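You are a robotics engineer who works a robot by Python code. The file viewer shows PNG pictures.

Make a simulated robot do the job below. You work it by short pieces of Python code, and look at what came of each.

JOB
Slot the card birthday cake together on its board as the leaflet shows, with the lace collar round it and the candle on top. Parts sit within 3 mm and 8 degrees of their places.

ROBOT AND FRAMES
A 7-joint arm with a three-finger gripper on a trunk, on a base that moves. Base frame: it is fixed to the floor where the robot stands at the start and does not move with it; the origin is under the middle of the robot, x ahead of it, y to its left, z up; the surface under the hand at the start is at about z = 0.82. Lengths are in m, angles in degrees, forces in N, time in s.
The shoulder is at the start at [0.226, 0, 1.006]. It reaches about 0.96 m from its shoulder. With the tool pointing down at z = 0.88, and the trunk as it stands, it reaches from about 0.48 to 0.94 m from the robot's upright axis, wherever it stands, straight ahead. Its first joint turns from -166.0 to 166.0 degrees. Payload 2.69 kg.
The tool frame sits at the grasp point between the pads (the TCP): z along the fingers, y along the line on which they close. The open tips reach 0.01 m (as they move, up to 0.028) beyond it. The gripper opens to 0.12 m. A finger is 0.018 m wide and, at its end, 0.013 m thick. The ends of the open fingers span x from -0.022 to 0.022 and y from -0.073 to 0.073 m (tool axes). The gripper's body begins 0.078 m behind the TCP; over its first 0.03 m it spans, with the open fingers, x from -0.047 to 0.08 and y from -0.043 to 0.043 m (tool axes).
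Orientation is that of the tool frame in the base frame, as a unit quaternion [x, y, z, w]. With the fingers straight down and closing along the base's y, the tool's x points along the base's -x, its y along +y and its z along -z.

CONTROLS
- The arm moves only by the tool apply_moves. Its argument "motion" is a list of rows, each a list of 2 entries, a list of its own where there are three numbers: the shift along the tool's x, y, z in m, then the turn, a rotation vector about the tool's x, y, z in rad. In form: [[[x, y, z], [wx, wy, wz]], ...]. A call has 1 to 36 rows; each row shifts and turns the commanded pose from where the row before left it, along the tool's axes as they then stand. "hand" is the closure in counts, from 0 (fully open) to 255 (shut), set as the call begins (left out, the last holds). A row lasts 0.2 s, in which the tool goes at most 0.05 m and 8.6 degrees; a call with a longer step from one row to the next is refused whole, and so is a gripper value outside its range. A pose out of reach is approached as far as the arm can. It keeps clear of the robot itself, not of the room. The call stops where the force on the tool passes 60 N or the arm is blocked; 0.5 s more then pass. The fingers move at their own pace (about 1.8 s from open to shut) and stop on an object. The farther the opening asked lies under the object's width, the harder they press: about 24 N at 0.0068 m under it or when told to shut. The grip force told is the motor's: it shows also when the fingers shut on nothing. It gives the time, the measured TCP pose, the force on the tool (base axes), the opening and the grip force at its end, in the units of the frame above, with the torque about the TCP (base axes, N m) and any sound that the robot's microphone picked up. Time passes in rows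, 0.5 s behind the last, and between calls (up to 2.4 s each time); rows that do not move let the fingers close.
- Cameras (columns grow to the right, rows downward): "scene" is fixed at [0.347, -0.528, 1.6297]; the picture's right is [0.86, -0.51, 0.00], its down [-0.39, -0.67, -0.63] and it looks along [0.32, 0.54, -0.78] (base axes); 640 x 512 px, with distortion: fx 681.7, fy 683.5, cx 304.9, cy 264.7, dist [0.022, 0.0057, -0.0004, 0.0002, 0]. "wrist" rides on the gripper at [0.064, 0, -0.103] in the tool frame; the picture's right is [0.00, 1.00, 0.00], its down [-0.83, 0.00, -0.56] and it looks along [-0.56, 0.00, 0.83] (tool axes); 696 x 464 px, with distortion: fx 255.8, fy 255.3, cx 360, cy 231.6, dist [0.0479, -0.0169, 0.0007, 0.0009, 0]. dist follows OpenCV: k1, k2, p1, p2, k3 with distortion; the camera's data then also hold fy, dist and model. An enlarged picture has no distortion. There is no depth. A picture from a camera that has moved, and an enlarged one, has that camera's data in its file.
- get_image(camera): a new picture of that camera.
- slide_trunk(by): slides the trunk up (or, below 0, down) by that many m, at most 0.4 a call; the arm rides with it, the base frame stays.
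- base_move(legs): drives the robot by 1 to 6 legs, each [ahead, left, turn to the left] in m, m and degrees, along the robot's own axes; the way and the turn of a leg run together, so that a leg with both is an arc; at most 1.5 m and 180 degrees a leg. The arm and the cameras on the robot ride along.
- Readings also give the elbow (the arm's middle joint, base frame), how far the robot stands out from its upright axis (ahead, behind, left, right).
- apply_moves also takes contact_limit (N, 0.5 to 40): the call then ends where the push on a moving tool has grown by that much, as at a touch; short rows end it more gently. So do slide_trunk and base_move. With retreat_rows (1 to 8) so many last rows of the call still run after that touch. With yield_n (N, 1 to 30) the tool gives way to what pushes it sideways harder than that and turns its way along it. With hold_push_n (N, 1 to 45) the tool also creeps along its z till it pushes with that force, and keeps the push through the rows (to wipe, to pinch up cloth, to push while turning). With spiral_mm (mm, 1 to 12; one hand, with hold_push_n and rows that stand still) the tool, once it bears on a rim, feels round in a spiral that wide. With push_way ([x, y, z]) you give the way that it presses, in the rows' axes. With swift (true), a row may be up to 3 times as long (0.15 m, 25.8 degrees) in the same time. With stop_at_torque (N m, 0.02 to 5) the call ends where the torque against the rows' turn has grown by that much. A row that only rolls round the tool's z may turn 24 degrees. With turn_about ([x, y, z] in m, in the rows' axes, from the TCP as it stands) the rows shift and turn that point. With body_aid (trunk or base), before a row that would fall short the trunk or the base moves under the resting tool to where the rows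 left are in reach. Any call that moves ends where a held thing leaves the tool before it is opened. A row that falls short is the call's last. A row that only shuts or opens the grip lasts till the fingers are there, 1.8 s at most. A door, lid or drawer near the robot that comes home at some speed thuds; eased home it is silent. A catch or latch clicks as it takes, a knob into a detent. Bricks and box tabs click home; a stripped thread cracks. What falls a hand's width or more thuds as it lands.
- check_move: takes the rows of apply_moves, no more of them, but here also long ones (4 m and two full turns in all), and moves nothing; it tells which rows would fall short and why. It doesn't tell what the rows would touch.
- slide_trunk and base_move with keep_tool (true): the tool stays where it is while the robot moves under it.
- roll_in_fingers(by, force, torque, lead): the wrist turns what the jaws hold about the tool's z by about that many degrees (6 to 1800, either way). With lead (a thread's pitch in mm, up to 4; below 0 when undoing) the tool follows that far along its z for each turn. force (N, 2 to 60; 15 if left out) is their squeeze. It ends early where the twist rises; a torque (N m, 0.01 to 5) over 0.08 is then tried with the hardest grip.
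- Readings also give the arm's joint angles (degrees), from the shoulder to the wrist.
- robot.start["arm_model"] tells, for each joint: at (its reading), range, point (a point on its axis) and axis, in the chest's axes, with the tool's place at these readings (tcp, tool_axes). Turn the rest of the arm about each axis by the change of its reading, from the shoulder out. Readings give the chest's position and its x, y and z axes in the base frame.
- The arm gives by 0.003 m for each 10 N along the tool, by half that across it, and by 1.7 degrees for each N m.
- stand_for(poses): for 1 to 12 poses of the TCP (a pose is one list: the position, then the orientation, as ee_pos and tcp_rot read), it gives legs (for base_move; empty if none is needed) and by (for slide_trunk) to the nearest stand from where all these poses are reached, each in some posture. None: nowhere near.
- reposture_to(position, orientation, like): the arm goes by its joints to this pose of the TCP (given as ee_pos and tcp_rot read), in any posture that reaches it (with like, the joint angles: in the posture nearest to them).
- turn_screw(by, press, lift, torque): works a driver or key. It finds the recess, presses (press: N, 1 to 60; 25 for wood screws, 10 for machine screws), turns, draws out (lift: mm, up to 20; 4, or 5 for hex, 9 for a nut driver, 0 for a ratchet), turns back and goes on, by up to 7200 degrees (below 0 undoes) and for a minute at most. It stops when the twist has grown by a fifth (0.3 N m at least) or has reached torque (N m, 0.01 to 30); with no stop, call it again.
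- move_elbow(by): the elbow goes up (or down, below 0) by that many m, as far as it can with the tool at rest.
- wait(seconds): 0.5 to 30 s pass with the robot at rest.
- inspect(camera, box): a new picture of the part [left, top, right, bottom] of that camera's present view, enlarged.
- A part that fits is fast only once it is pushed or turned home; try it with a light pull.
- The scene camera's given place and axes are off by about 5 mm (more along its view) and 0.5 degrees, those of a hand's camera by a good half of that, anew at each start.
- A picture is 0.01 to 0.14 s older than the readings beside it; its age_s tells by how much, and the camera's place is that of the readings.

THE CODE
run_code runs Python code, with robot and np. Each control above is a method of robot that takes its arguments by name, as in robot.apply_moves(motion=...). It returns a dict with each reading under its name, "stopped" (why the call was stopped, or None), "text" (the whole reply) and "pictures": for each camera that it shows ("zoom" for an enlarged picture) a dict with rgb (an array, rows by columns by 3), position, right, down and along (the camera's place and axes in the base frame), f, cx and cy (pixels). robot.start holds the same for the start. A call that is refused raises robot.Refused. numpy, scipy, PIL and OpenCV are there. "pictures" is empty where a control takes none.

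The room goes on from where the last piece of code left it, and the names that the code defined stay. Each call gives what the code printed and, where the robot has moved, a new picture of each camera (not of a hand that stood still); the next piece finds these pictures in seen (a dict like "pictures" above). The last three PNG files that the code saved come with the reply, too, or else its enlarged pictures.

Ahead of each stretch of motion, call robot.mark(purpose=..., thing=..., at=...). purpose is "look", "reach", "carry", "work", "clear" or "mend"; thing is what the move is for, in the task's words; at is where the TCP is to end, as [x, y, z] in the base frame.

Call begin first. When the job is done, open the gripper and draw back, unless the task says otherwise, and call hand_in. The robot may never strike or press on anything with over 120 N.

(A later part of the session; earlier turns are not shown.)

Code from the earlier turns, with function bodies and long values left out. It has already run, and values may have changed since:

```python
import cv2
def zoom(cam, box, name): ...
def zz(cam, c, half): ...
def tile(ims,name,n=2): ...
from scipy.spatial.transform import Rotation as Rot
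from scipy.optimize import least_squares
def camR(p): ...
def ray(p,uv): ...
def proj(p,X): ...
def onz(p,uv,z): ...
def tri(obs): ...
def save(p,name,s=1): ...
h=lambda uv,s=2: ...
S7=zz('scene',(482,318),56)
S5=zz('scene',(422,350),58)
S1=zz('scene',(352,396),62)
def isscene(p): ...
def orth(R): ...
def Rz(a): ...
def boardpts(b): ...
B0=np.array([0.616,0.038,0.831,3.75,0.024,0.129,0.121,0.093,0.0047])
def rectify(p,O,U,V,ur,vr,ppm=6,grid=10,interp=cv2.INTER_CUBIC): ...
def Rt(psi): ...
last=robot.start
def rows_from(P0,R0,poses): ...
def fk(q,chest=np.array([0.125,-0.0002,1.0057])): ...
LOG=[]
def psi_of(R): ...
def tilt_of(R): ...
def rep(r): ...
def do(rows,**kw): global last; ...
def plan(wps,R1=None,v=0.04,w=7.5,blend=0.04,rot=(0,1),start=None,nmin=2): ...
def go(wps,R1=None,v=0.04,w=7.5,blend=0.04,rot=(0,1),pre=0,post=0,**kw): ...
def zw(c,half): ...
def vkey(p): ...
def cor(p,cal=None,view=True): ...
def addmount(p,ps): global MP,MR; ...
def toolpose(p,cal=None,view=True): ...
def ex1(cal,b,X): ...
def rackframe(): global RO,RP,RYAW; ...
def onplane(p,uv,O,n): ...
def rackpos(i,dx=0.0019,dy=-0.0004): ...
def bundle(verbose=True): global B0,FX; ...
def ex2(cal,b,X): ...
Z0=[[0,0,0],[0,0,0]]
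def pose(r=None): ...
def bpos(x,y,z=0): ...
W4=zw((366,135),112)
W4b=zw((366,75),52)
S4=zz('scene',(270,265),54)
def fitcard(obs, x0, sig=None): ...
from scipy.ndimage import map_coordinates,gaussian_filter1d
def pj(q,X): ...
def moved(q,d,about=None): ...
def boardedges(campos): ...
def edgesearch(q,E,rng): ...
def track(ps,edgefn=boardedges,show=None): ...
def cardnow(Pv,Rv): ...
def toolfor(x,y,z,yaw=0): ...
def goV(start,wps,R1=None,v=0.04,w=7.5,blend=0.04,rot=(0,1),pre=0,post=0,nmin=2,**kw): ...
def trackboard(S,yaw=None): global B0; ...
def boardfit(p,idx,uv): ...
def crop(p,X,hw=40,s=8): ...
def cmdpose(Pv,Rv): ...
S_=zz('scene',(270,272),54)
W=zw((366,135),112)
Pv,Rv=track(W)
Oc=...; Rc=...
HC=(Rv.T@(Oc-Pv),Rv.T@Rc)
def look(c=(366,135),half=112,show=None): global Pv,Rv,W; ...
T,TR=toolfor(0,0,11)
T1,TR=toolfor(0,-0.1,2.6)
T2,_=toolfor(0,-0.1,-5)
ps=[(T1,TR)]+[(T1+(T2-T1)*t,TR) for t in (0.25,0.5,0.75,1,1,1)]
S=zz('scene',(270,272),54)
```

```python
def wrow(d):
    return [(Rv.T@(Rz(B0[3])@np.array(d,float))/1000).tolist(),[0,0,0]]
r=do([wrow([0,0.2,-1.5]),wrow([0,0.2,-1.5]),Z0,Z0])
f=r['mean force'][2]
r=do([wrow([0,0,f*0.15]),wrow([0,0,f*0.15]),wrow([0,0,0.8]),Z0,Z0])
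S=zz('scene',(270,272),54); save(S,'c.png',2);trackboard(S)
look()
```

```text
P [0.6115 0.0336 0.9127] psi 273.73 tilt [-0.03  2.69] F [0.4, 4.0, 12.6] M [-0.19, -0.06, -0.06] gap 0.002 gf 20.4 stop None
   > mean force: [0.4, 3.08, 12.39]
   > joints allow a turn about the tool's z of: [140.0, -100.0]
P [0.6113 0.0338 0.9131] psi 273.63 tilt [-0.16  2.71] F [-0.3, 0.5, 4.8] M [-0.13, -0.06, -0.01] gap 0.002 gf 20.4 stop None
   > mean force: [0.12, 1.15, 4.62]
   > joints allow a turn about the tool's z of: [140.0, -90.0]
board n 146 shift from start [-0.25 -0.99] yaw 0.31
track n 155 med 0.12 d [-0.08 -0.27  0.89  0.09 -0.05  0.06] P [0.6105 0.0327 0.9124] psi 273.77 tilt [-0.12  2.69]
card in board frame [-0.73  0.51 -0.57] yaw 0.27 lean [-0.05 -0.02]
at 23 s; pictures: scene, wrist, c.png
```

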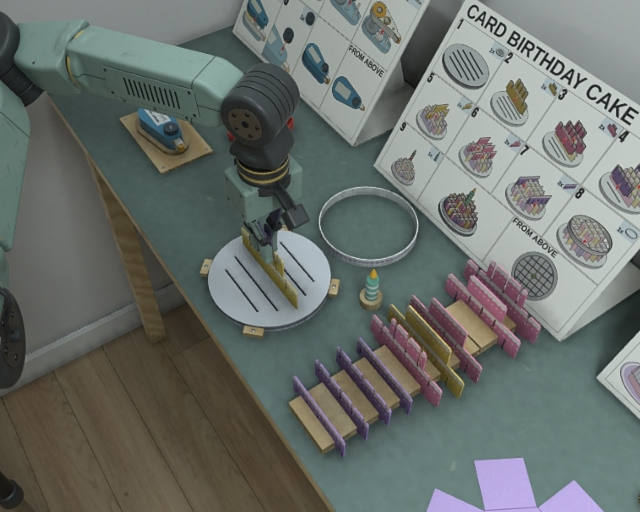

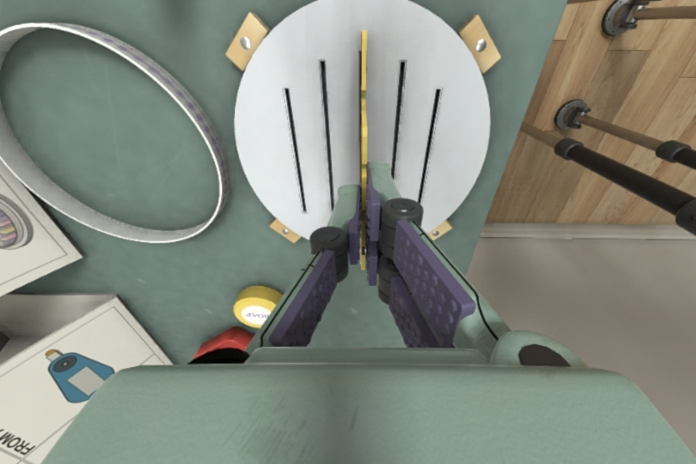

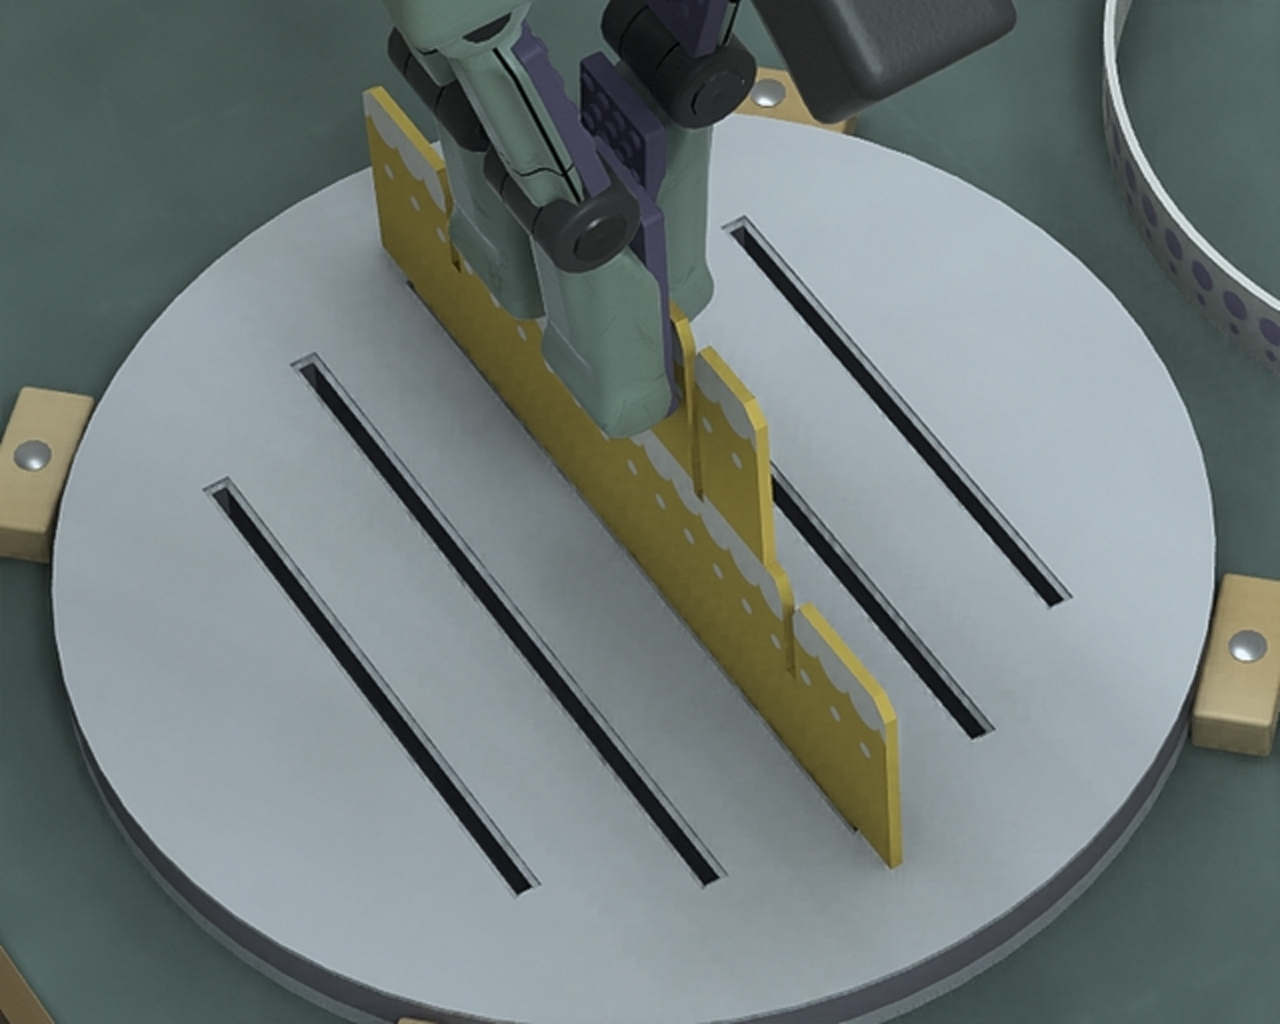

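```python
r=do([wrow([0.1,0,1.9]),wrow([0.1,0,1.9]),Z0,Z0,Z0])
S_=zz('scene',(270,272),54); save(S_,'c.png',2);trackboard(S_)
look()
```

```text
P [0.6098 0.0335 0.9148] psi 273.64 tilt [-0.16  2.84] F [0.1, 0.6, -0.6] M [0.02, -0.04, 0.02] gap 0.002 gf 20.5 stop None
   > mean force: [0.04, 0.13, 0.01]
   > joints allow a turn about the tool's z of: [140.0, -90.0]
board n 147 shift from start [-0.31 -0.93] yaw 0.31
track n 156 med 0.13 d [-0.65  0.48  1.16  0.03 -0.07  0.1 ] P [0.6106 0.0327 0.9145] psi 273.74 tilt [-0.18  2.75]
card in board frame [-0.68  0.51  1.55] yaw 0.25 lean [ 0.01 -0.09]
at 24 s; pictures: scene, wrist, c.png
```

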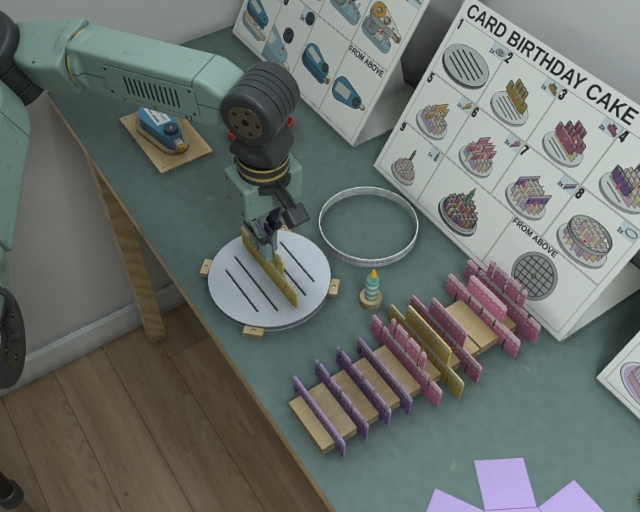

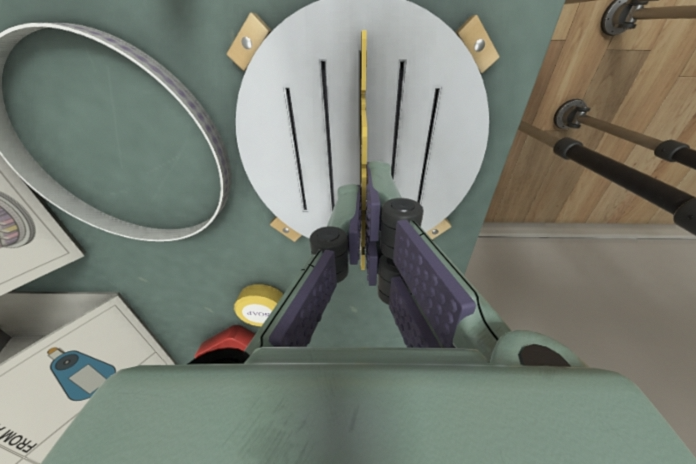

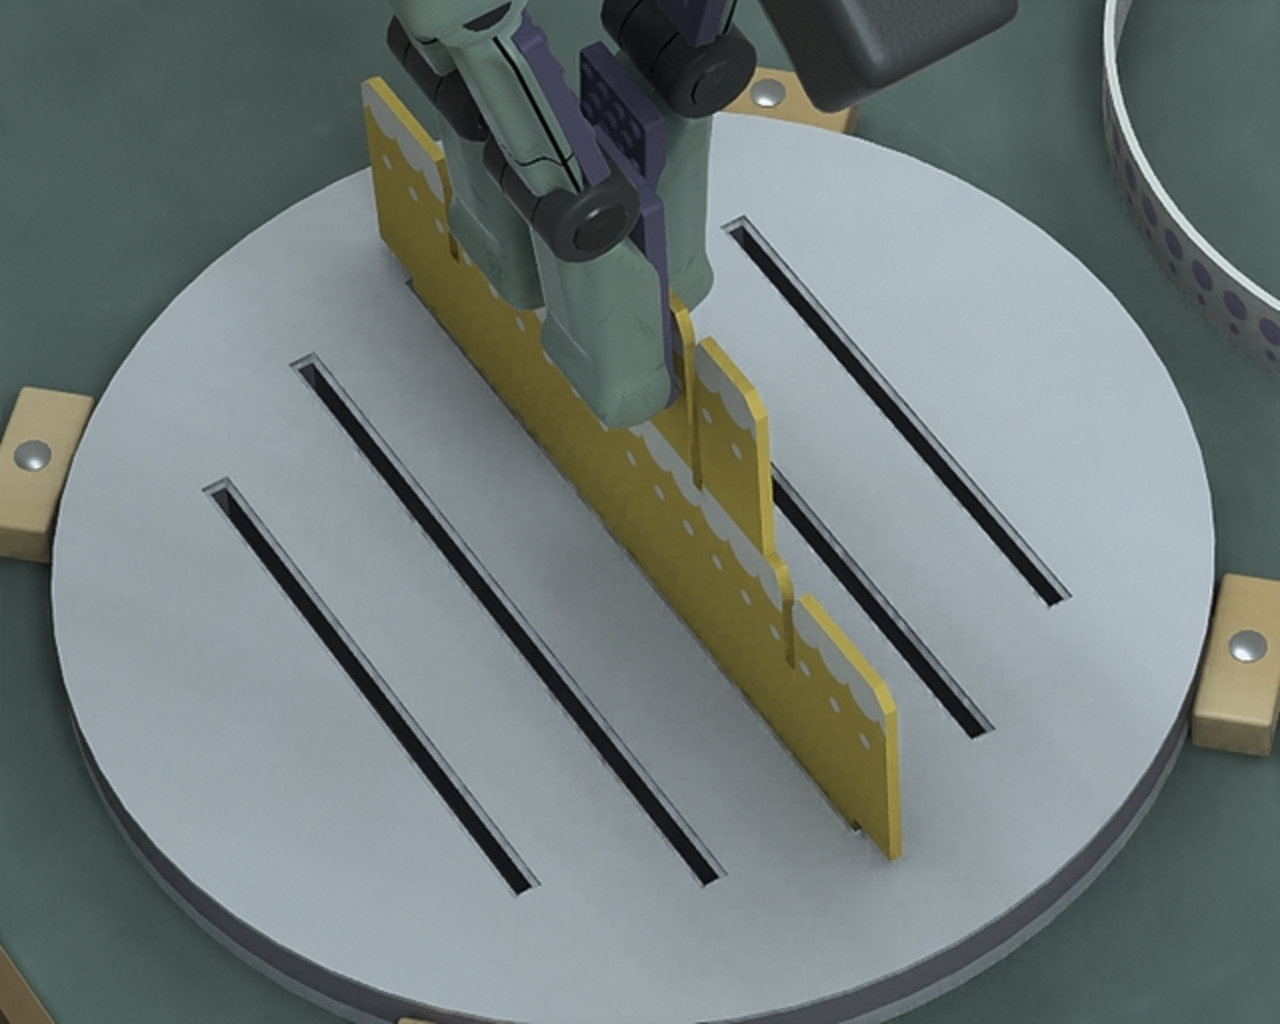

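```python
KF={'P':Pv.copy(),'R':Rv.copy(),'C':np.diag([0.0007**2]*3+[np.radians(0.2)**2]*3)}
def skew(v): return np.array([[0,-v[2],v[1]],[v[2],0,-v[0]],[-v[1],v[0],0]])
def kf_meas(P,R,sp=0.0007,sr=0.2):
    e=np.r_[P-KF['P'],Rot.from_matrix(R@KF['R'].T).as_rotvec()]
    print('   actual-cmd',(e[:3]*1000).round(2),np.degrees(e[3:]).round(2))
    K=KF['C']@np.linalg.inv(KF['C']+np.diag([sp**2]*3+[np.radians(sr)**2]*3));d=K@e
    KF['P']=KF['P']+d[:3];KF['R']=Rot.from_rotvec(d[3:]).as_matrix()@KF['R'];KF['C']=(np.eye(6)-K)@KF['C']
def do(rows,**kw):
    global last
    last=robot.apply_moves(motion=rows,**kw);LOG.append(last);rep(last)
    P,R=KF['P'].copy(),KF['R'].copy();path=[]
    for d,w in rows:
        for t in np.linspace(0,1,21): path.append((P+R@np.array(d)*t,R@Rot.from_rotvec(np.array(w)*t).as_matrix()))
        P,R=path[-1]
    Q=np.diag([0.00015**2]*3+[np.radians(0.03)**2]*3)
    if last['stopped']:
        Pm=pose()[0];P,R=min(path,key=lambda a:np.linalg.norm(a[0]-Pm));Q=np.diag([0.0004**2]*2+[0.002**2]+[np.radians(0.1)**2]*3)
    A=np.eye(6);A[:3,3:]=-skew(P-KF['P'])
    KF['P'],KF['R']=P,R;KF['C']=A@KF['C']@A.T+Q
    if np.linalg.norm(last['contact_force'])<1.3 and np.abs(np.array(rows)).max()>0: kf_meas(*pose(),sp=0.0009,sr=0.22)
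    return last
def goK(wps,R1=None,**kw): return goV((KF['P'],KF['R']),wps,R1,**kw)
def rackedges(campos):
    E=[];M=Rz(RYAW)
    for i in range(1,10):
        for x in np.linspace(-28,-3,8):
            for sg in (-1,1):
                X=RO+M@[i*RP+x/1000,sg*RW,0];N=M@[0,sg,0]
                if (campos-X)@N<0: E.append((X,M[:,0],N,1))
    return E
RW=np.linalg.norm(FX['r0c']-FX['r0d'])/2
robot.mark(purpose='work',thing='yellow slot-up card',at=toolfor(0,0,0)[0].tolist())
r=do([wrow([0.2,-0.1,-1.5]),wrow([0.2,-0.1,-1.5]),Z0,Z0])
look()
robot.mark(purpose='clear',thing='yellow slot-up card',at=(Pv+[0,0,0.05]).tolist())
r=do([Z0],hand=222)
g=rackpos(9)+[0,0,0.070+0.027+0.008]
robot.mark(purpose='reach',thing='first pink slot-up card',at=g.tolist())
P=KF['P']
r=goK([P+[0,0,0.065],g+[0,0,0.035],g],Rt(270+RYAW),blend=[0.035,0.03],rot=(0.1,0.7))
W6=zw((365,150),135);save(W6,'a.png',2)
S=zz('scene',(270,272),54); save(S,'c.png',2);trackboard(S)
```

```text
P [0.6101 0.033  0.9127] psi 273.63 tilt [-0.16  2.79] F [0.0, 0.0, 1.9] M [-0.02, 0.02, 0.02] gap 0.002 gf 20.6 stop None
   > mean force: [0.36, 0.24, 2.52]
   > joints allow a turn about the tool's z of: [140.0, -90.0]
track n 155 med 0.11 d [-0.21 -0.66  0.01  0.05 -0.02  0.11] P [0.6105 0.0327 0.9124] psi 273.76 tilt [-0.12  2.73]
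card in board frame [-0.64  0.54 -0.58] yaw 0.26 lean [-0.06 -0.05]
P [0.61   0.0332 0.9116] psi 273.65 tilt [-0.16  2.75] F [-0.7, 0.2, 0.7] M [0.01, 0.0, -0.01] gap 0.0149 gf 0.0 stop None
   > mean force: [0.3, 0.59, 0.8]
   > joints allow a turn about the tool's z of: [140.0, -90.0]
P [ 0.8586 -0.1833  0.9401] psi 273.18 tilt [-0.1   0.05] F [-0.5, 0.5, 0.0] M [0.01, -0.05, 0.0] gap 0.0149 gf 0.1 stop None
   > joints allow a turn about the tool's z of: [120.0, -220.0]
   actual-cmd [-1.28  0.55 -0.03] [0.05 0.1  0.05]
board n 157 shift from start [-0.3  -0.91] yaw 0.31
at 29 s; pictures: scene, wrist, a.png, c.png
```

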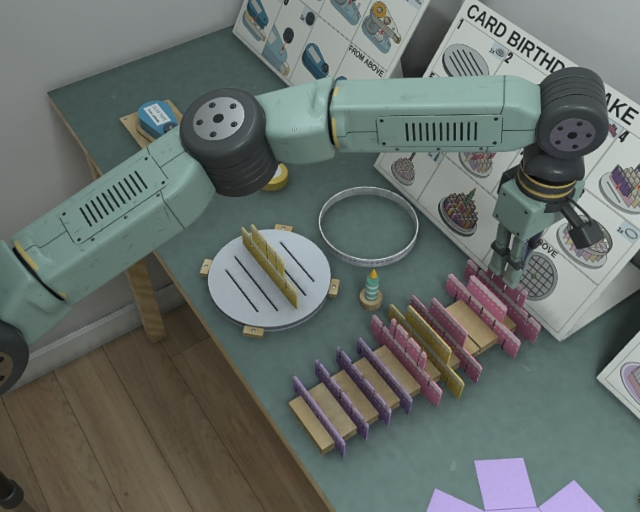

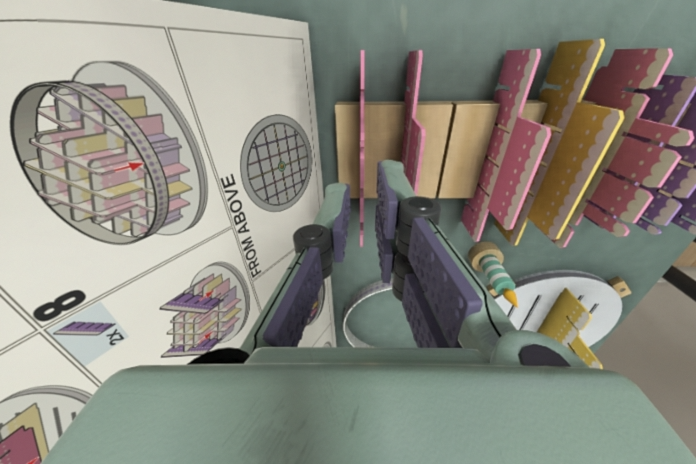

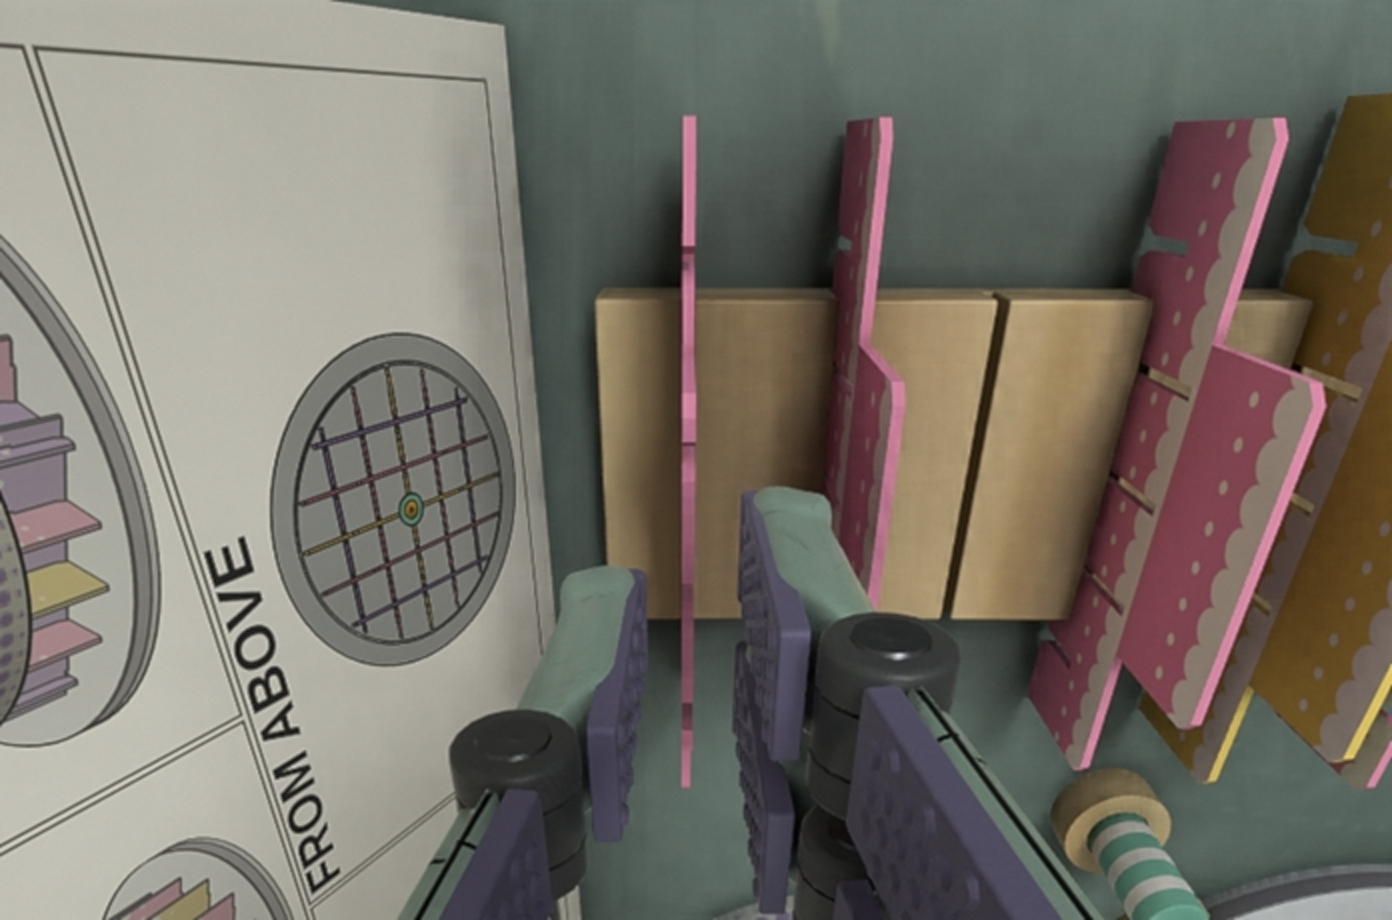

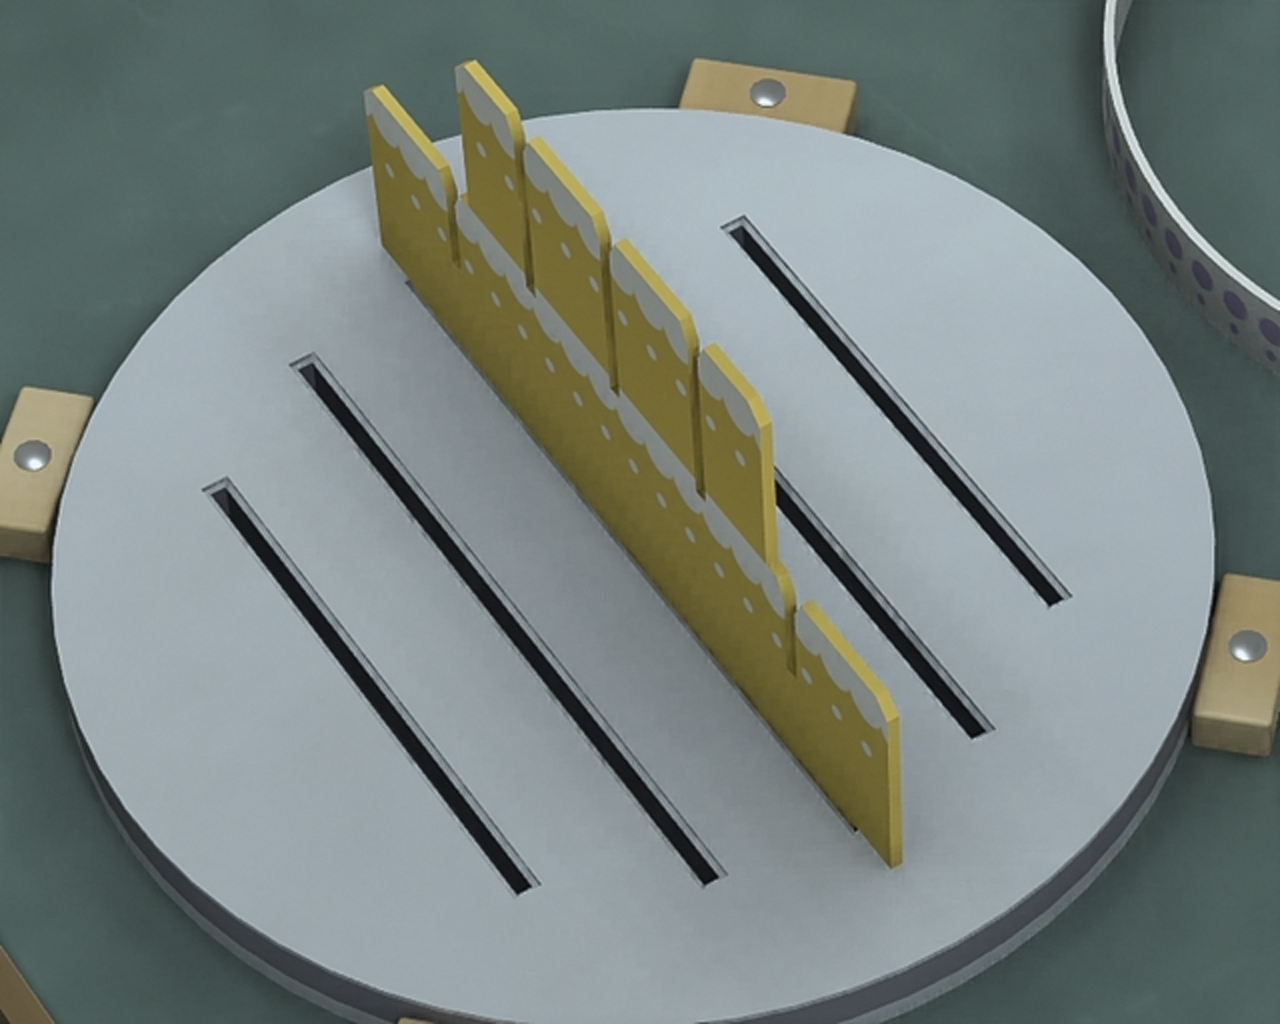

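```python
DIM={'y':(74,42),'p':(70,34.47),'v':(56.3,None)}
def dots(kind):
    L,Tt=DIM[kind];D=[(u,24.) for u in np.arange(-68,69,8.) if abs(u)<L-1.2]
    if Tt: D+=[(u,59.) for u in np.arange(-36,37,8.) if abs(u)<Tt-1.5]
    return np.array(D)
def finddots(p,O,R,kind,rng=2.5):
    q=cor(p);sx=np.sign((q['position']-O)@R[:,0]);out=[]
    g=np.arange(-rng-2.6,rng+2.61,0.2);uu,vv=np.meshgrid(g,g)
    k=np.arange(-2.6,2.61,0.2);ku,kv=np.meshgrid(k,k);tm=cv2.GaussianBlur((np.hypot(ku,kv)<1.25).astype(np.float32),(0,0),1.2)
    im=p['rgb'].astype(np.float32).min(2)
    for u,v in dots(kind):
        X=O+np.stack([np.full(uu.size,sx),uu.ravel()+u,vv.ravel()+v],1)/1000@R.T
        uv=pj(q,X).reshape(*uu.shape,2).astype(np.float32)
        if uv.min()<1 or uv[...,0].max()>im.shape[1]-2 or uv[...,1].max()>im.shape[0]-2: continue
        pa=cv2.remap(im,uv[...,0],uv[...,1],cv2.INTER_CUBIC)
        m=cv2.matchTemplate(pa,tm,cv2.TM_CCOEFF_NORMED);j,i=np.unravel_index(m.argmax(),m.shape)
        if m[j,i]<0.85 or min(i,j)==0 or max(i,j)==m.shape[0]-1: continue
        di=0.5*(m[j,i-1]-m[j,i+1])/(m[j,i-1]-2*m[j,i]+m[j,i+1]);dj=0.5*(m[j-1,i]-m[j+1,i])/(m[j-1,i]-2*m[j,i]+m[j+1,i])
        Xf=np.array([sx,u-rng+(i+di)*0.2,v-rng+(j+dj)*0.2])
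        out.append(((sx,u,v),pj(q,O+R@Xf/1000)[0],Xf[1:]-[u,v]))
    return out
def cardedges(p,O,R,kind,rng,top=True):
    q=cor(p);L,Tt=DIM[kind];E=[]
    sg=np.sign((q['position']-O)@R[:,1])
    us=[(u,40) for u in np.arange(52 if Tt else 29,L-3.5,1.5) if abs(u-48)>3.2]+([(u,75) for u in np.arange(4,Tt-3.2,1.5) if abs(u-24)>3.2] if Tt else [(u,40) for u in np.arange(4,21,1.5)])
    for u,z in us:
        for s in(-1,1): E.append(((s,sg*u,z),(0,1,0),(s,0,0)))
    for xx in (-0.4,-0.2,0,0.2,0.4): E.append(((xx,sg*L,37),(1,0,0),(0,sg,0)))
    X,T,N=(np.array(z,float) for z in zip(*E));Xw=O+X@R.T/1000
    u=pj(q,Xw);t=pj(q,Xw+T@R.T*1e-4)-u;t/=np.linalg.norm(t,axis=1)[:,None];n=np.c_[-t[:,1],t[:,0]];n*=np.sign(((pj(q,Xw+N@R.T*1e-4)-u)*n).sum(1))[:,None]
    im=p['rgb'].astype(float)@{'y':[0.6,0.6,-1.0],'p':[1.0,-1.1,0.3],'v':[0.3,-1.1,1.0]}[kind];out=[]
    for i in range(len(X)):
        rr=rng*(3 if T[i,0] else 1);ss=np.arange(-rr-3,rr+3.01,0.25);pts=u[i]+ss[:,None]*n[i]
        if pts.min()<1 or pts[:,0].max()>im.shape[1]-2 or pts[:,1].max()>im.shape[0]-2: continue
        g=-gaussian_filter1d(map_coordinates(im,[pts[:,1],pts[:,0]],order=1),2.5,order=1)*4;j=12+np.argmax(g[12:-12])
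        if g[j]<8 or j in(12,len(ss)-13): continue
        dj=0.5*(g[j-1]-g[j+1])/(g[j-1]-2*g[j]+g[j+1]-1e-9);out.append((X[i],u[i]+(ss[j]+0.25*dj)*n[i],n[i]))
    return out
def autocard(kind,O,R,Ss,Ws=(),sig=(1,3,3,0.5,0.5,0.3),r0=3.5,quiet=False):
    def T(x): return O+R@x[:3]/1000,R@Rot.from_rotvec(np.radians(x[3:])).as_matrix()
    x=np.zeros(6)
    for rd,re in((r0,4),(1.2,2)):
        o,r_=T(x);D=[(cor(S),finddots(S,o,r_,kind,rd)) for S in Ss];E=[(cor(w),cardedges(w,o,r_,kind,re)) for w in Ws]
        D=[(q,np.array([a[0] for a in d]),np.array([a[1] for a in d])) for q,d in D if d];E=[(q,)+tuple(np.array(z) for z in zip(*e)) for q,e in E if e]
        def res(x):
            o,r_=T(x)
            return np.concatenate([(pj(q,o+X@r_.T/1000)-U).ravel() for q,X,U in D]+[((pj(q,o+X@r_.T/1000)-U)*N).sum(1) for q,X,U,N in E]+[x/sig*0.15]*9)
        s=least_squares(res,x,loss='cauchy',f_scale=0.5);x=s.x
    if not quiet: print('autocard dots',[len(d[1]) for d in D],'edges',[len(e[1]) for e in E],'d',x.round(2),'med %.2f max %.2f'%(np.median(np.abs(s.fun[:-54])),np.abs(s.fun[:-54]).max()) if len(s.fun)>54 else 'nothing')
    return T(x)
def inboard(O,R):
    RB=Rz(B0[3]);o=RB.T@(O-B0[:3])*1000;M=RB.T@R
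    print('   pose',o.round(2),'yaw %.2f'%np.degrees(np.arctan2(-M[0,1],M[1,1])),'lean',np.degrees(M[:2,2]).round(2))
# test on the earlier hover of the yellow card
HR=np.array([[0,-1,0],[-1,0,0],[0,0,-1.]])
P4,R4=toolpose(W4)
O,R=autocard('y',P4+R4@[0,0,0.082],R4@HR,[S4],[W4,W4b]);print(R4.T@(O-P4)*1000,R4.T@R)
O,R=autocard('y',bpos(0,0),Rz(B0[3]),[S],sig=(0.4,0.4,0.1,0.05,3,0.3));inboard(O,R)
Pw,Rw=toolpose(W6)
O,R=autocard('p',rackpos(9)+[0,0,-0.005],Rz(RYAW),[],[W6],sig=(3,3,0.1,0.05,0.1,0.3));print(Rw.T@(O-Pw)*1000, Pw)
for i,k,p,z in [(9,'p',S7,-5),(8,'p',S7,-13),(7,'y',S7,-5),(6,'p',S5,-13),(5,'y',S5,-13),(4,'p',S5,-5),(3,'v',S1,-13),(2,'v',S1,-5),(1,'v',S1,-5),(0,'v',S1,-13)]:
    print(i,end=' ');autocard(k,rackpos(i,0.0015,0)+[0,0,z/1000],Rz(RYAW),[p],sig=(1,3,0.01,0.3,0.3,0.1))
```

```text
autocard dots [19] edges [71, 31] d [-0.14 -1.02 -0.95  0.23  0.19 -0.07] med 0.24 max 1.10
[ 1.0238  0.1357 82.9458] [[ 0.0012 -1.      0.0041]
 [-1.     -0.0012 -0.0033]
 [ 0.0033 -0.004  -1.    ]]
autocard dots [28] edges [] d [-0.29  0.07  0.01  0.04 -0.02  0.09] med 0.08 max 0.25
   pose [-0.29  0.07  0.01] yaw 0.09 lean [-0.02 -0.04]
autocard dots [] edges [55] d [ 0.14 -0.6   0.01 -0.    0.01 -0.11] med 0.24 max 0.51
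[ -0.4515  -0.9451 109.5367] [ 0.8594 -0.1851  0.9397]
9 autocard dots [25] edges [] d [-0.43 -0.09 -0.    0.13 -0.02 -0.03] med 0.08 max 0.24
8 autocard dots [13] edges [] d [-0.55 -0.07  0.    0.1   0.1  -0.03] med 0.08 max 0.25
7 autocard dots [28] edges [] d [-0.41 -0.07  0.    0.09 -0.02 -0.04] med 0.06 max 0.25
6 autocard dots [24] edges [] d [-0.5  -0.11  0.    0.02  0.05 -0.07] med 0.08 max 0.22
5 autocard dots [28] edges [] d [-0.46 -0.07  0.    0.06  0.04 -0.06] med 0.08 max 0.34
4 autocard dots [25] edges [] d [-0.36  0.03 -0.    0.11 -0.02 -0.04] med 0.07 max 0.21
3 autocard dots [14] edges [] d [-0.3   0.05 -0.    0.14 -0.01 -0.03] med 0.07 max 0.24
2 autocard dots [14] edges [] d [-0.26  0.06 -0.    0.14 -0.01 -0.03] med 0.08 max 0.18
1 autocard dots [14] edges [] d [-0.22  0.12 -0.    0.14 -0.01 -0.03] med 0.07 max 0.20
0 autocard dots [14] edges [] d [-0.19  0.11 -0.    0.1  -0.01 -0.04] med 0.08 max 0.17
at 29 s; pictures: none, as the robot has not moved
```

```python
def rackpos(i,dx=0.0015,dy=0.0): return RO+Rz(RYAW)@[i*RP+dx,dy,0]
def measure(kind,sc=(270,265),half=56,wc=(366,135),wh=112,r0=3.5,sig=(0.5,2,2,0.5,0.3,0.3),free=True):
    global W,S,Pv,Rv,HC,Oc,Rc
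    S=zz('scene',sc,half);trackboard(S)
    W=zw(wc,wh);Pv,Rv=track(W)
    if free and np.linalg.norm(last['contact_force'])<1.3: kf_meas(Pv,Rv)
    Oc,Rc=autocard(kind,Pv+Rv@HC[0],Rv@HC[1],[S],[W],sig=sig,r0=r0)
    HC=(Rv.T@(Oc-Pv),Rv.T@Rc);print('   in hand',(HC[0]*1000).round(2),np.degrees(Rot.from_matrix(HC[1]@HR.T).as_rotvec()).round(2));inboard(Oc,Rc)
g=rackpos(9)+[0,0,0.077]
robot.mark(purpose='reach',thing='first pink slot-up card',at=g.tolist())
r=goK([g],Rt(270+RYAW),v=0.015)
r=do([Z0],hand=255)
HC=(np.array([0,0,0.082]),HR.copy())
T,TR=toolfor(24,0,13)
if r['finger_gap']<0.004 and np.linalg.norm(r['contact_force'])<8:
    robot.mark(purpose='carry',thing='first pink slot-up card',at=T.tolist())
    P=KF['P']
    r=goK([P+[0,0,0.118],[T[0],T[1],P[2]+0.125],T],TR,v=0.035,blend=[0.03,0.045],rot=(0.3,0.8))
    measure('p',sc=(280,258),wc=(390,135),wh=120);save(W,'a.png',1);save(S,'b.png',1)
```

```text
P [ 0.8593 -0.1836  0.9132] psi 273.23 tilt [-0.13  0.02] F [-0.6, 0.4, -0.3] M [0.01, -0.01, 0.04] gap 0.0149 gf 0.1 stop None
   > joints allow a turn about the tool's z of: [120.0, -220.0]
   actual-cmd [-0.19 -0.08  1.01] [0.02 0.13 0.1 ]
P [ 0.8593 -0.1836  0.9131] psi 273.23 tilt [-0.13  0.02] F [0.2, 0.6, -0.3] M [-0.01, 0.01, 0.02] gap 0.0021 gf 21.0 stop None
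   > mean force: [-0.1, 0.15, -0.06]
   > joints allow a turn about the tool's z of: [120.0, -220.0]
P [0.6379 0.0341 0.9271] psi 273.19 tilt [-0.09 -0.  ] F [0.0, -0.4, 0.0] M [0.0, -0.01, 0.01] gap 0.0021 gf 20.6 stop None
   > joints allow a turn about the tool's z of: [140.0, -110.0]
   actual-cmd [2.66 0.11 1.99] [-0.    0.09 -0.23]
board n 92 shift from start [-0.34 -0.9 ] yaw 0.31
track n 172 med 0.13 d [ 0.69 -0.68  0.68  0.02 -0.06  0.16] P [0.6382 0.034  0.9269] psi 273.29 tilt [-0.03  0.07]
   actual-cmd [ 2.07 -0.2   1.15] [ 0.03 -0.03 -0.03]
autocard dots [17] edges [48] d [ 0.53  0.86 -1.73  0.03 -0.28 -0.19] med 0.20 max 0.89
   in hand [-0.86 -0.53 83.73] [ 0.28 -0.03  0.19]
   pose [27.47  0.76 13.13] yaw -0.31 lean [-0.25 -0.09]
at 35 s; pictures: scene, wrist, a.png, b.png
```

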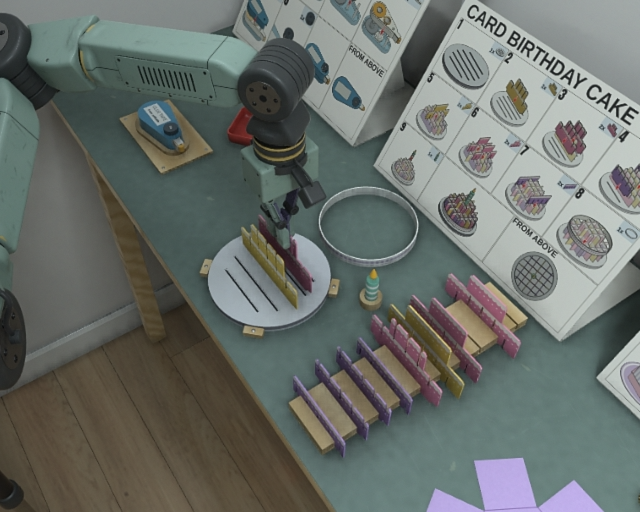

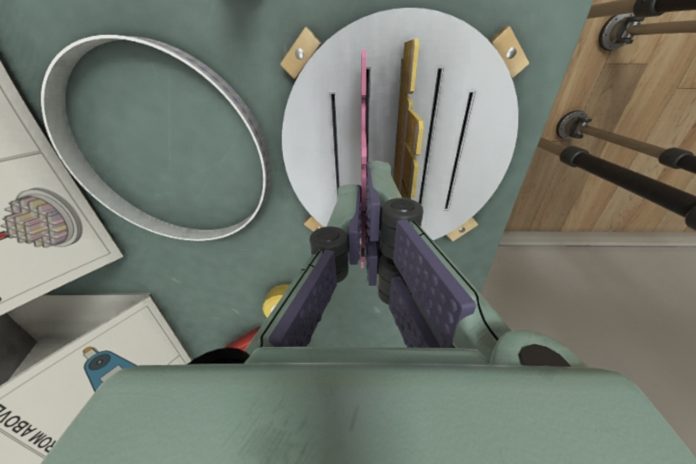

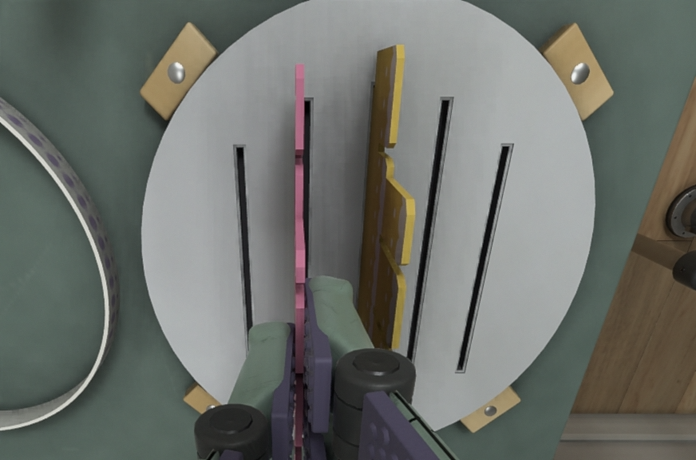

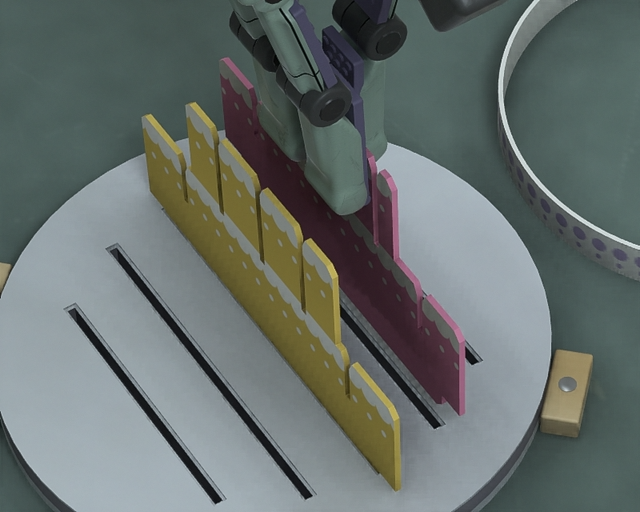

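```python
def kf_reset(P,R):
    KF['P'],KF['R']=P.copy(),R.copy();KF['C']=np.diag([0.0006**2]*3+[np.radians(0.15)**2]*3)
def cardpose():
    RB=Rz(B0[3]);o=RB.T@(Oc-B0[:3])*1000;M=RB.T@Rc
    return o,np.degrees(np.arctan2(-M[0,1],M[1,1])),np.degrees(M[:2,2])
MK=dict(sc=(272,266),half=60,wc=(390,135),wh=120)
T,TR=toolfor(24,0,9.7)
r=goV((Pv,Rv),[T],TR,v=0.004)
measure('p',**MK)
o,yaw,lean=cardpose()
if abs(o[0]-24)+abs(yaw)<1.0 and abs(o[1])<1.2:
    T,TR=toolfor(24,0,-2)
    robot.mark(purpose='work',thing='first pink slot-up card',at=toolfor(24,0,0)[0].tolist())
    r=goV((Pv,Rv),[toolfor(24,0,7.5)[0],T],TR,v=0.003,blend=0.001,rot=(0,0.3),contact_limit=3)
    measure('p',**MK)
save(W,'a.png',1);save(S,'b.png',1)
```

```text
P [0.6329 0.0325 0.923 ] psi 273.13 tilt [-0.01  0.07] F [0.1, 0.5, 0.1] M [0.0, -0.01, 0.03] gap 0.0021 gf 20.8 stop None
   > joints allow a turn about the tool's z of: [140.0, -110.0]
   actual-cmd [-0.85 -0.84  0.25] [ 0.11 -0.31 -0.47]
board n 140 shift from start [-0.31 -0.92] yaw 0.31
track n 172 med 0.11 d [-0.01 -1.03 -0.49  0.05 -0.01  0.06] P [0.6335 0.0324 0.9228] psi 273.24 tilt [-0.05  0.12]
   actual-cmd [-0.14 -0.87  0.  ] [ 0.14 -0.22 -0.3 ]
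autocard dots [17] edges [48] d [ 0.11 -0.01  0.13 -0.02 -0.08 -0.02] med 0.20 max 1.11
   in hand [-0.84 -0.64 83.6 ] [ 0.36 -0.    0.21]
   pose [22.76 -0.46  9.12] yaw -0.38 lean [-0.31 -0.12]
at 36 s; pictures: scene, wrist, a.png, b.png
```

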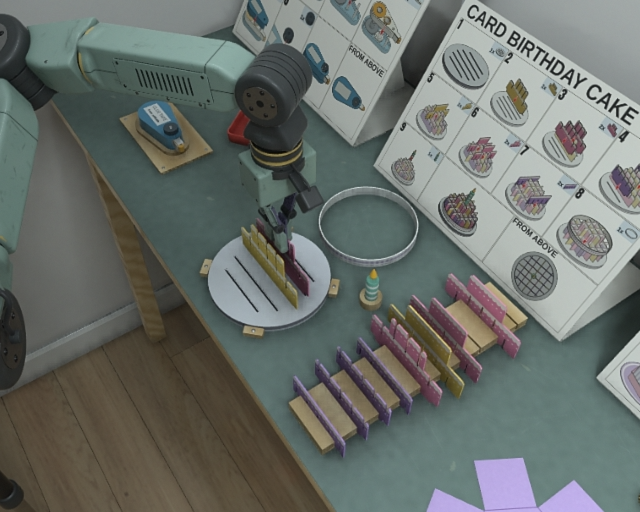

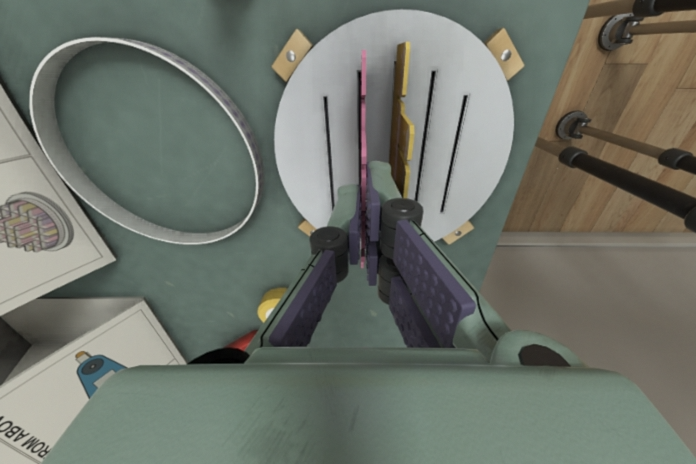

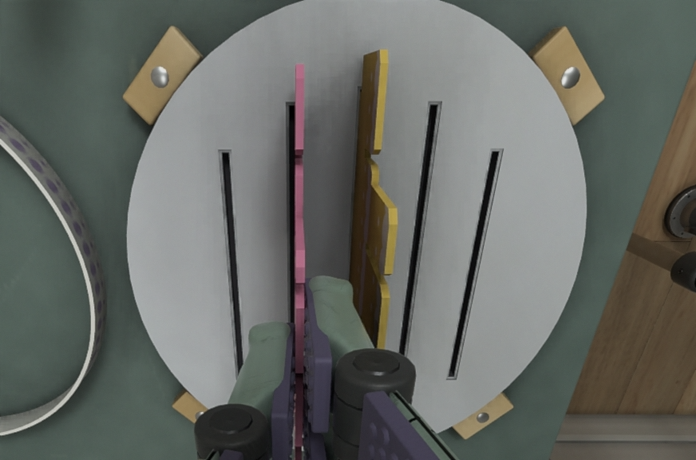

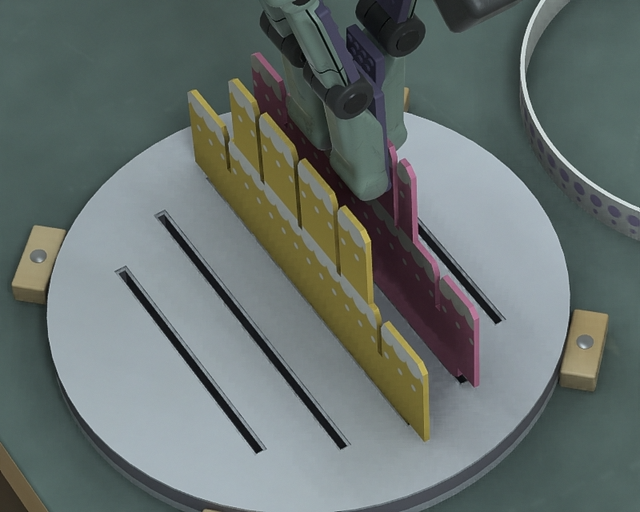

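```python
ROWS=[]
_do=do
def do(rows,**kw):
    r=_do(rows,**kw);ROWS.append((rows,kw,r));return r
def inserttab(x,gain=0.85,lim=3):
    o,yaw,lean=cardpose()
    T0,TR=toolfor(x+(1-gain)*(o[0]-x),(1-gain)*o[1],o[2]-0.3)
    n=int(np.ceil((o[2]+3)/2.6))
    ps=[(T0,TR)]+[(T0-[0,0,(o[2]+3)/1000*k/n],TR) for k in range(1,n+1)]
    return do(rows_from(Pv,Rv,ps),contact_limit=lim)
robot.mark(purpose='work',thing='first pink slot-up card',at=toolfor(24,0,0)[0].tolist())
r=inserttab(24)
measure('p',**MK)
save(W,'a.png',1);save(S,'b.png',1)
```

```text
P [0.6352 0.0329 0.9128] psi 273.56 tilt [-0.6  -0.08] F [0.3, 0.0, 0.0] M [0.06, -0.08, -0.08] gap 0.0021 gf 20.3 stop stopped in row 6: the force on the tool changed by as much as was asked; the commanded pose now lies on the row's line, as far along as the tool got
   > joints allow a turn about the tool's z of: [140.0, -120.0]
   > stopped in row 6: the force on the tool changed by as much as was asked; the commanded pose now lies on the row's line, as far along as the tool got
   actual-cmd [ 0.07 -0.88  0.02] [ 0.05  0.06 -0.34]
board n 141 shift from start [-0.35 -0.88] yaw 0.31
track n 169 med 0.13 d [-0.54 -1.   -0.53  0.06 -0.08  0.09] P [0.6348 0.0331 0.9131] psi 273.70 tilt [-0.58  0.  ]
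   actual-cmd [-0.29 -0.47  0.26] [ 0.12  0.03 -0.11]
autocard dots [8] edges [40] d [ 0.48 -0.09 -0.16 -0.14 -0.47 -0.16] med 0.17 max 1.96
   in hand [-0.75 -1.12 83.76] [0.83 0.14 0.37]
   pose [23.83 -0.13 -0.78] yaw -0.09 lean [-0.25  0.1 ]
at 38 s; pictures: scene, wrist, a.png, b.png
```

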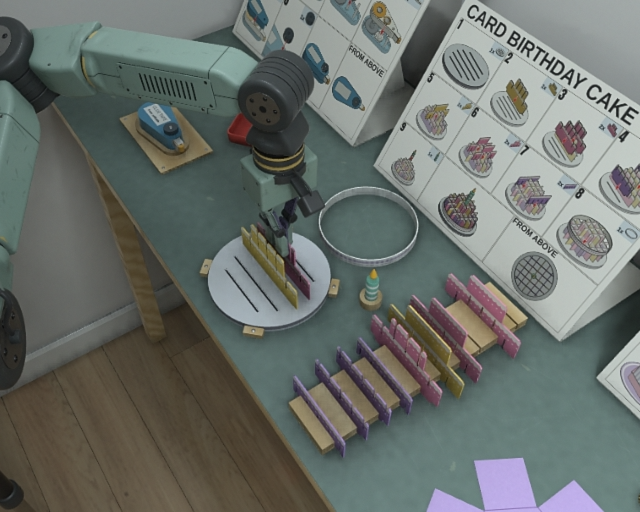

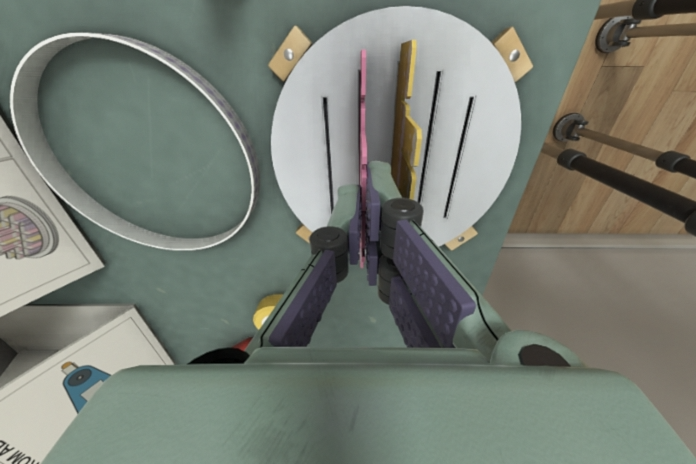

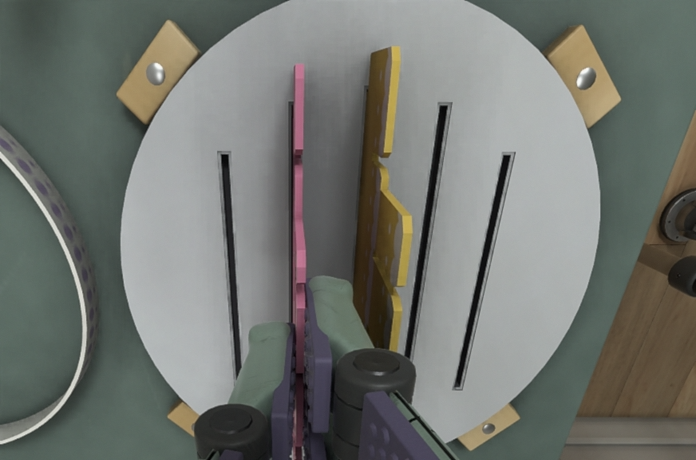

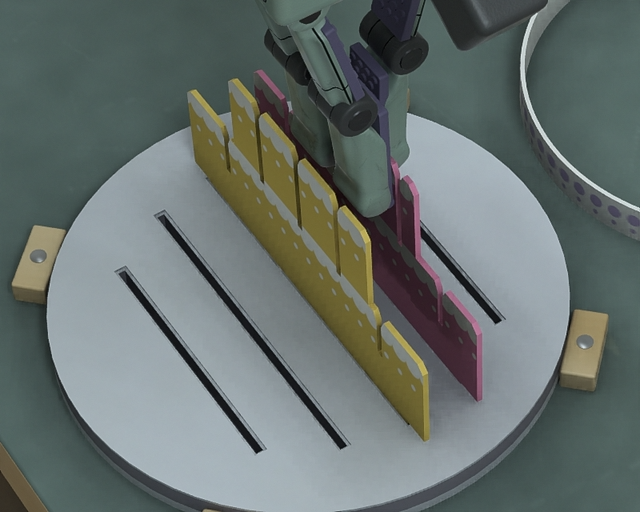

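```python
def release_and_fetch(name,i,top,nxt,dy=0.0,rise=0.06,hand=232,psi=270,over=0.035,blend=(0.03,0.03),rot=(0.15,0.75)):
    global W6
    kf_reset(Pv,Rv)
    robot.mark(purpose='clear',thing=name,at=(Pv+[0,0,rise]).tolist())
    do([Z0],hand=hand)
    g=rackpos(i,dy=dy)+[0,0,top+0.027+0.008]
    robot.mark(purpose='reach',thing=nxt,at=g.tolist())
    goK([KF['P']+[0,0,rise],g+[0,0,over],g],Rt(psi+RYAW),blend=list(blend),rot=rot)
    W6=zw((365,150),135)
def rackcheck(i,kind,z):
    Pw,Rw=toolpose(W6)
    O0=rackpos(i,0.0013)+[0,0,z]
    best=None
    for dx in (0,-0.002,0.002):
        n=len(cardedges(W6,O0+[dx,0,0],Rz(RYAW),kind,4))
        if best is None or n>best[0]: best=(n,dx)
    O,R=autocard(kind,O0+[best[1],0,0],Rz(RYAW),[],[W6],sig=(3,3,0.1,0.05,0.1,0.3))
    print('card in tool frame',(Rw.T@(O-Pw)*1000).round(2),'yaw',np.degrees(Rot.from_matrix(Rw.T@R@HR.T).as_rotvec()).round(2))
    M=Rz(RYAW)@R.T
    P=O0+M@(Pw-O);P[2]=pose()[0][2]
    return P,M@Rw
LOWER={}
def checklower():
    global S
    S=zz('scene',(270,270),58);trackboard(S)
    for x,k in LOWER.items():
        print(x,end=' ');O,R=autocard(k,bpos(x/1000,0),Rz(B0[3]),[S],sig=(0.4,0.4,0.1,0.05,3,0.3));inboard(O,R)
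LOWER[0]='y';LOWER[24]='p'
release_and_fetch('first pink slot-up card',4,0.070,'second pink slot-up card')
Pv,Rv=rackcheck(4,'p',-0.005);print(Pv,rackpos(4))
checklower();save(S,'b.png');save(W6,'a.png')
```

```text
P [0.6349 0.0331 0.9126] psi 274.11 tilt [-0.6  -0.04] F [0.0, -0.2, 0.2] M [-0.03, -0.01, 0.01] gap 0.0107 gf 0.0 stop None
   > mean force: [0.27, -0.24, 0.24]
   > joints allow a turn about the tool's z of: [140.0, -120.0]
P [ 0.688  -0.1907  0.9414] psi 273.26 tilt [ 0.02 -0.2 ] F [0.3, -0.4, 0.5] M [0.01, 0.0, 0.02] gap 0.0107 gf 0.0 stop None
   > joints allow a turn about the tool's z of: [160.0, -190.0]
   actual-cmd [-1.65  2.08  1.19] [-0.2  -0.02  0.13]
autocard dots [] edges [55] d [ 0.37  1.07  0.01 -0.    0.02 -0.12] med 0.25 max 0.42
card in tool frame [  1.15  -1.6  111.61] yaw [-0.03 -0.2   0.35]
[ 0.6877 -0.1914  0.9414] [ 0.6897 -0.1928  0.8352]
board n 164 shift from start [-0.36 -0.85] yaw 0.31
0 autocard dots [28] edges [] d [-0.28  0.09  0.01  0.04 -0.02  0.12] med 0.09 max 0.26
   pose [-0.28  0.09  0.01] yaw 0.12 lean [-0.02 -0.04]
24 autocard dots [14] edges [] d [-0.37 -0.54 -0.02  0.01 -0.06 -0.04] med 0.09 max 0.32
   pose [23.63 -0.54 -0.02] yaw -0.04 lean [-0.06 -0.01]
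at 41 s; pictures: scene, wrist, b.png, a.png
```

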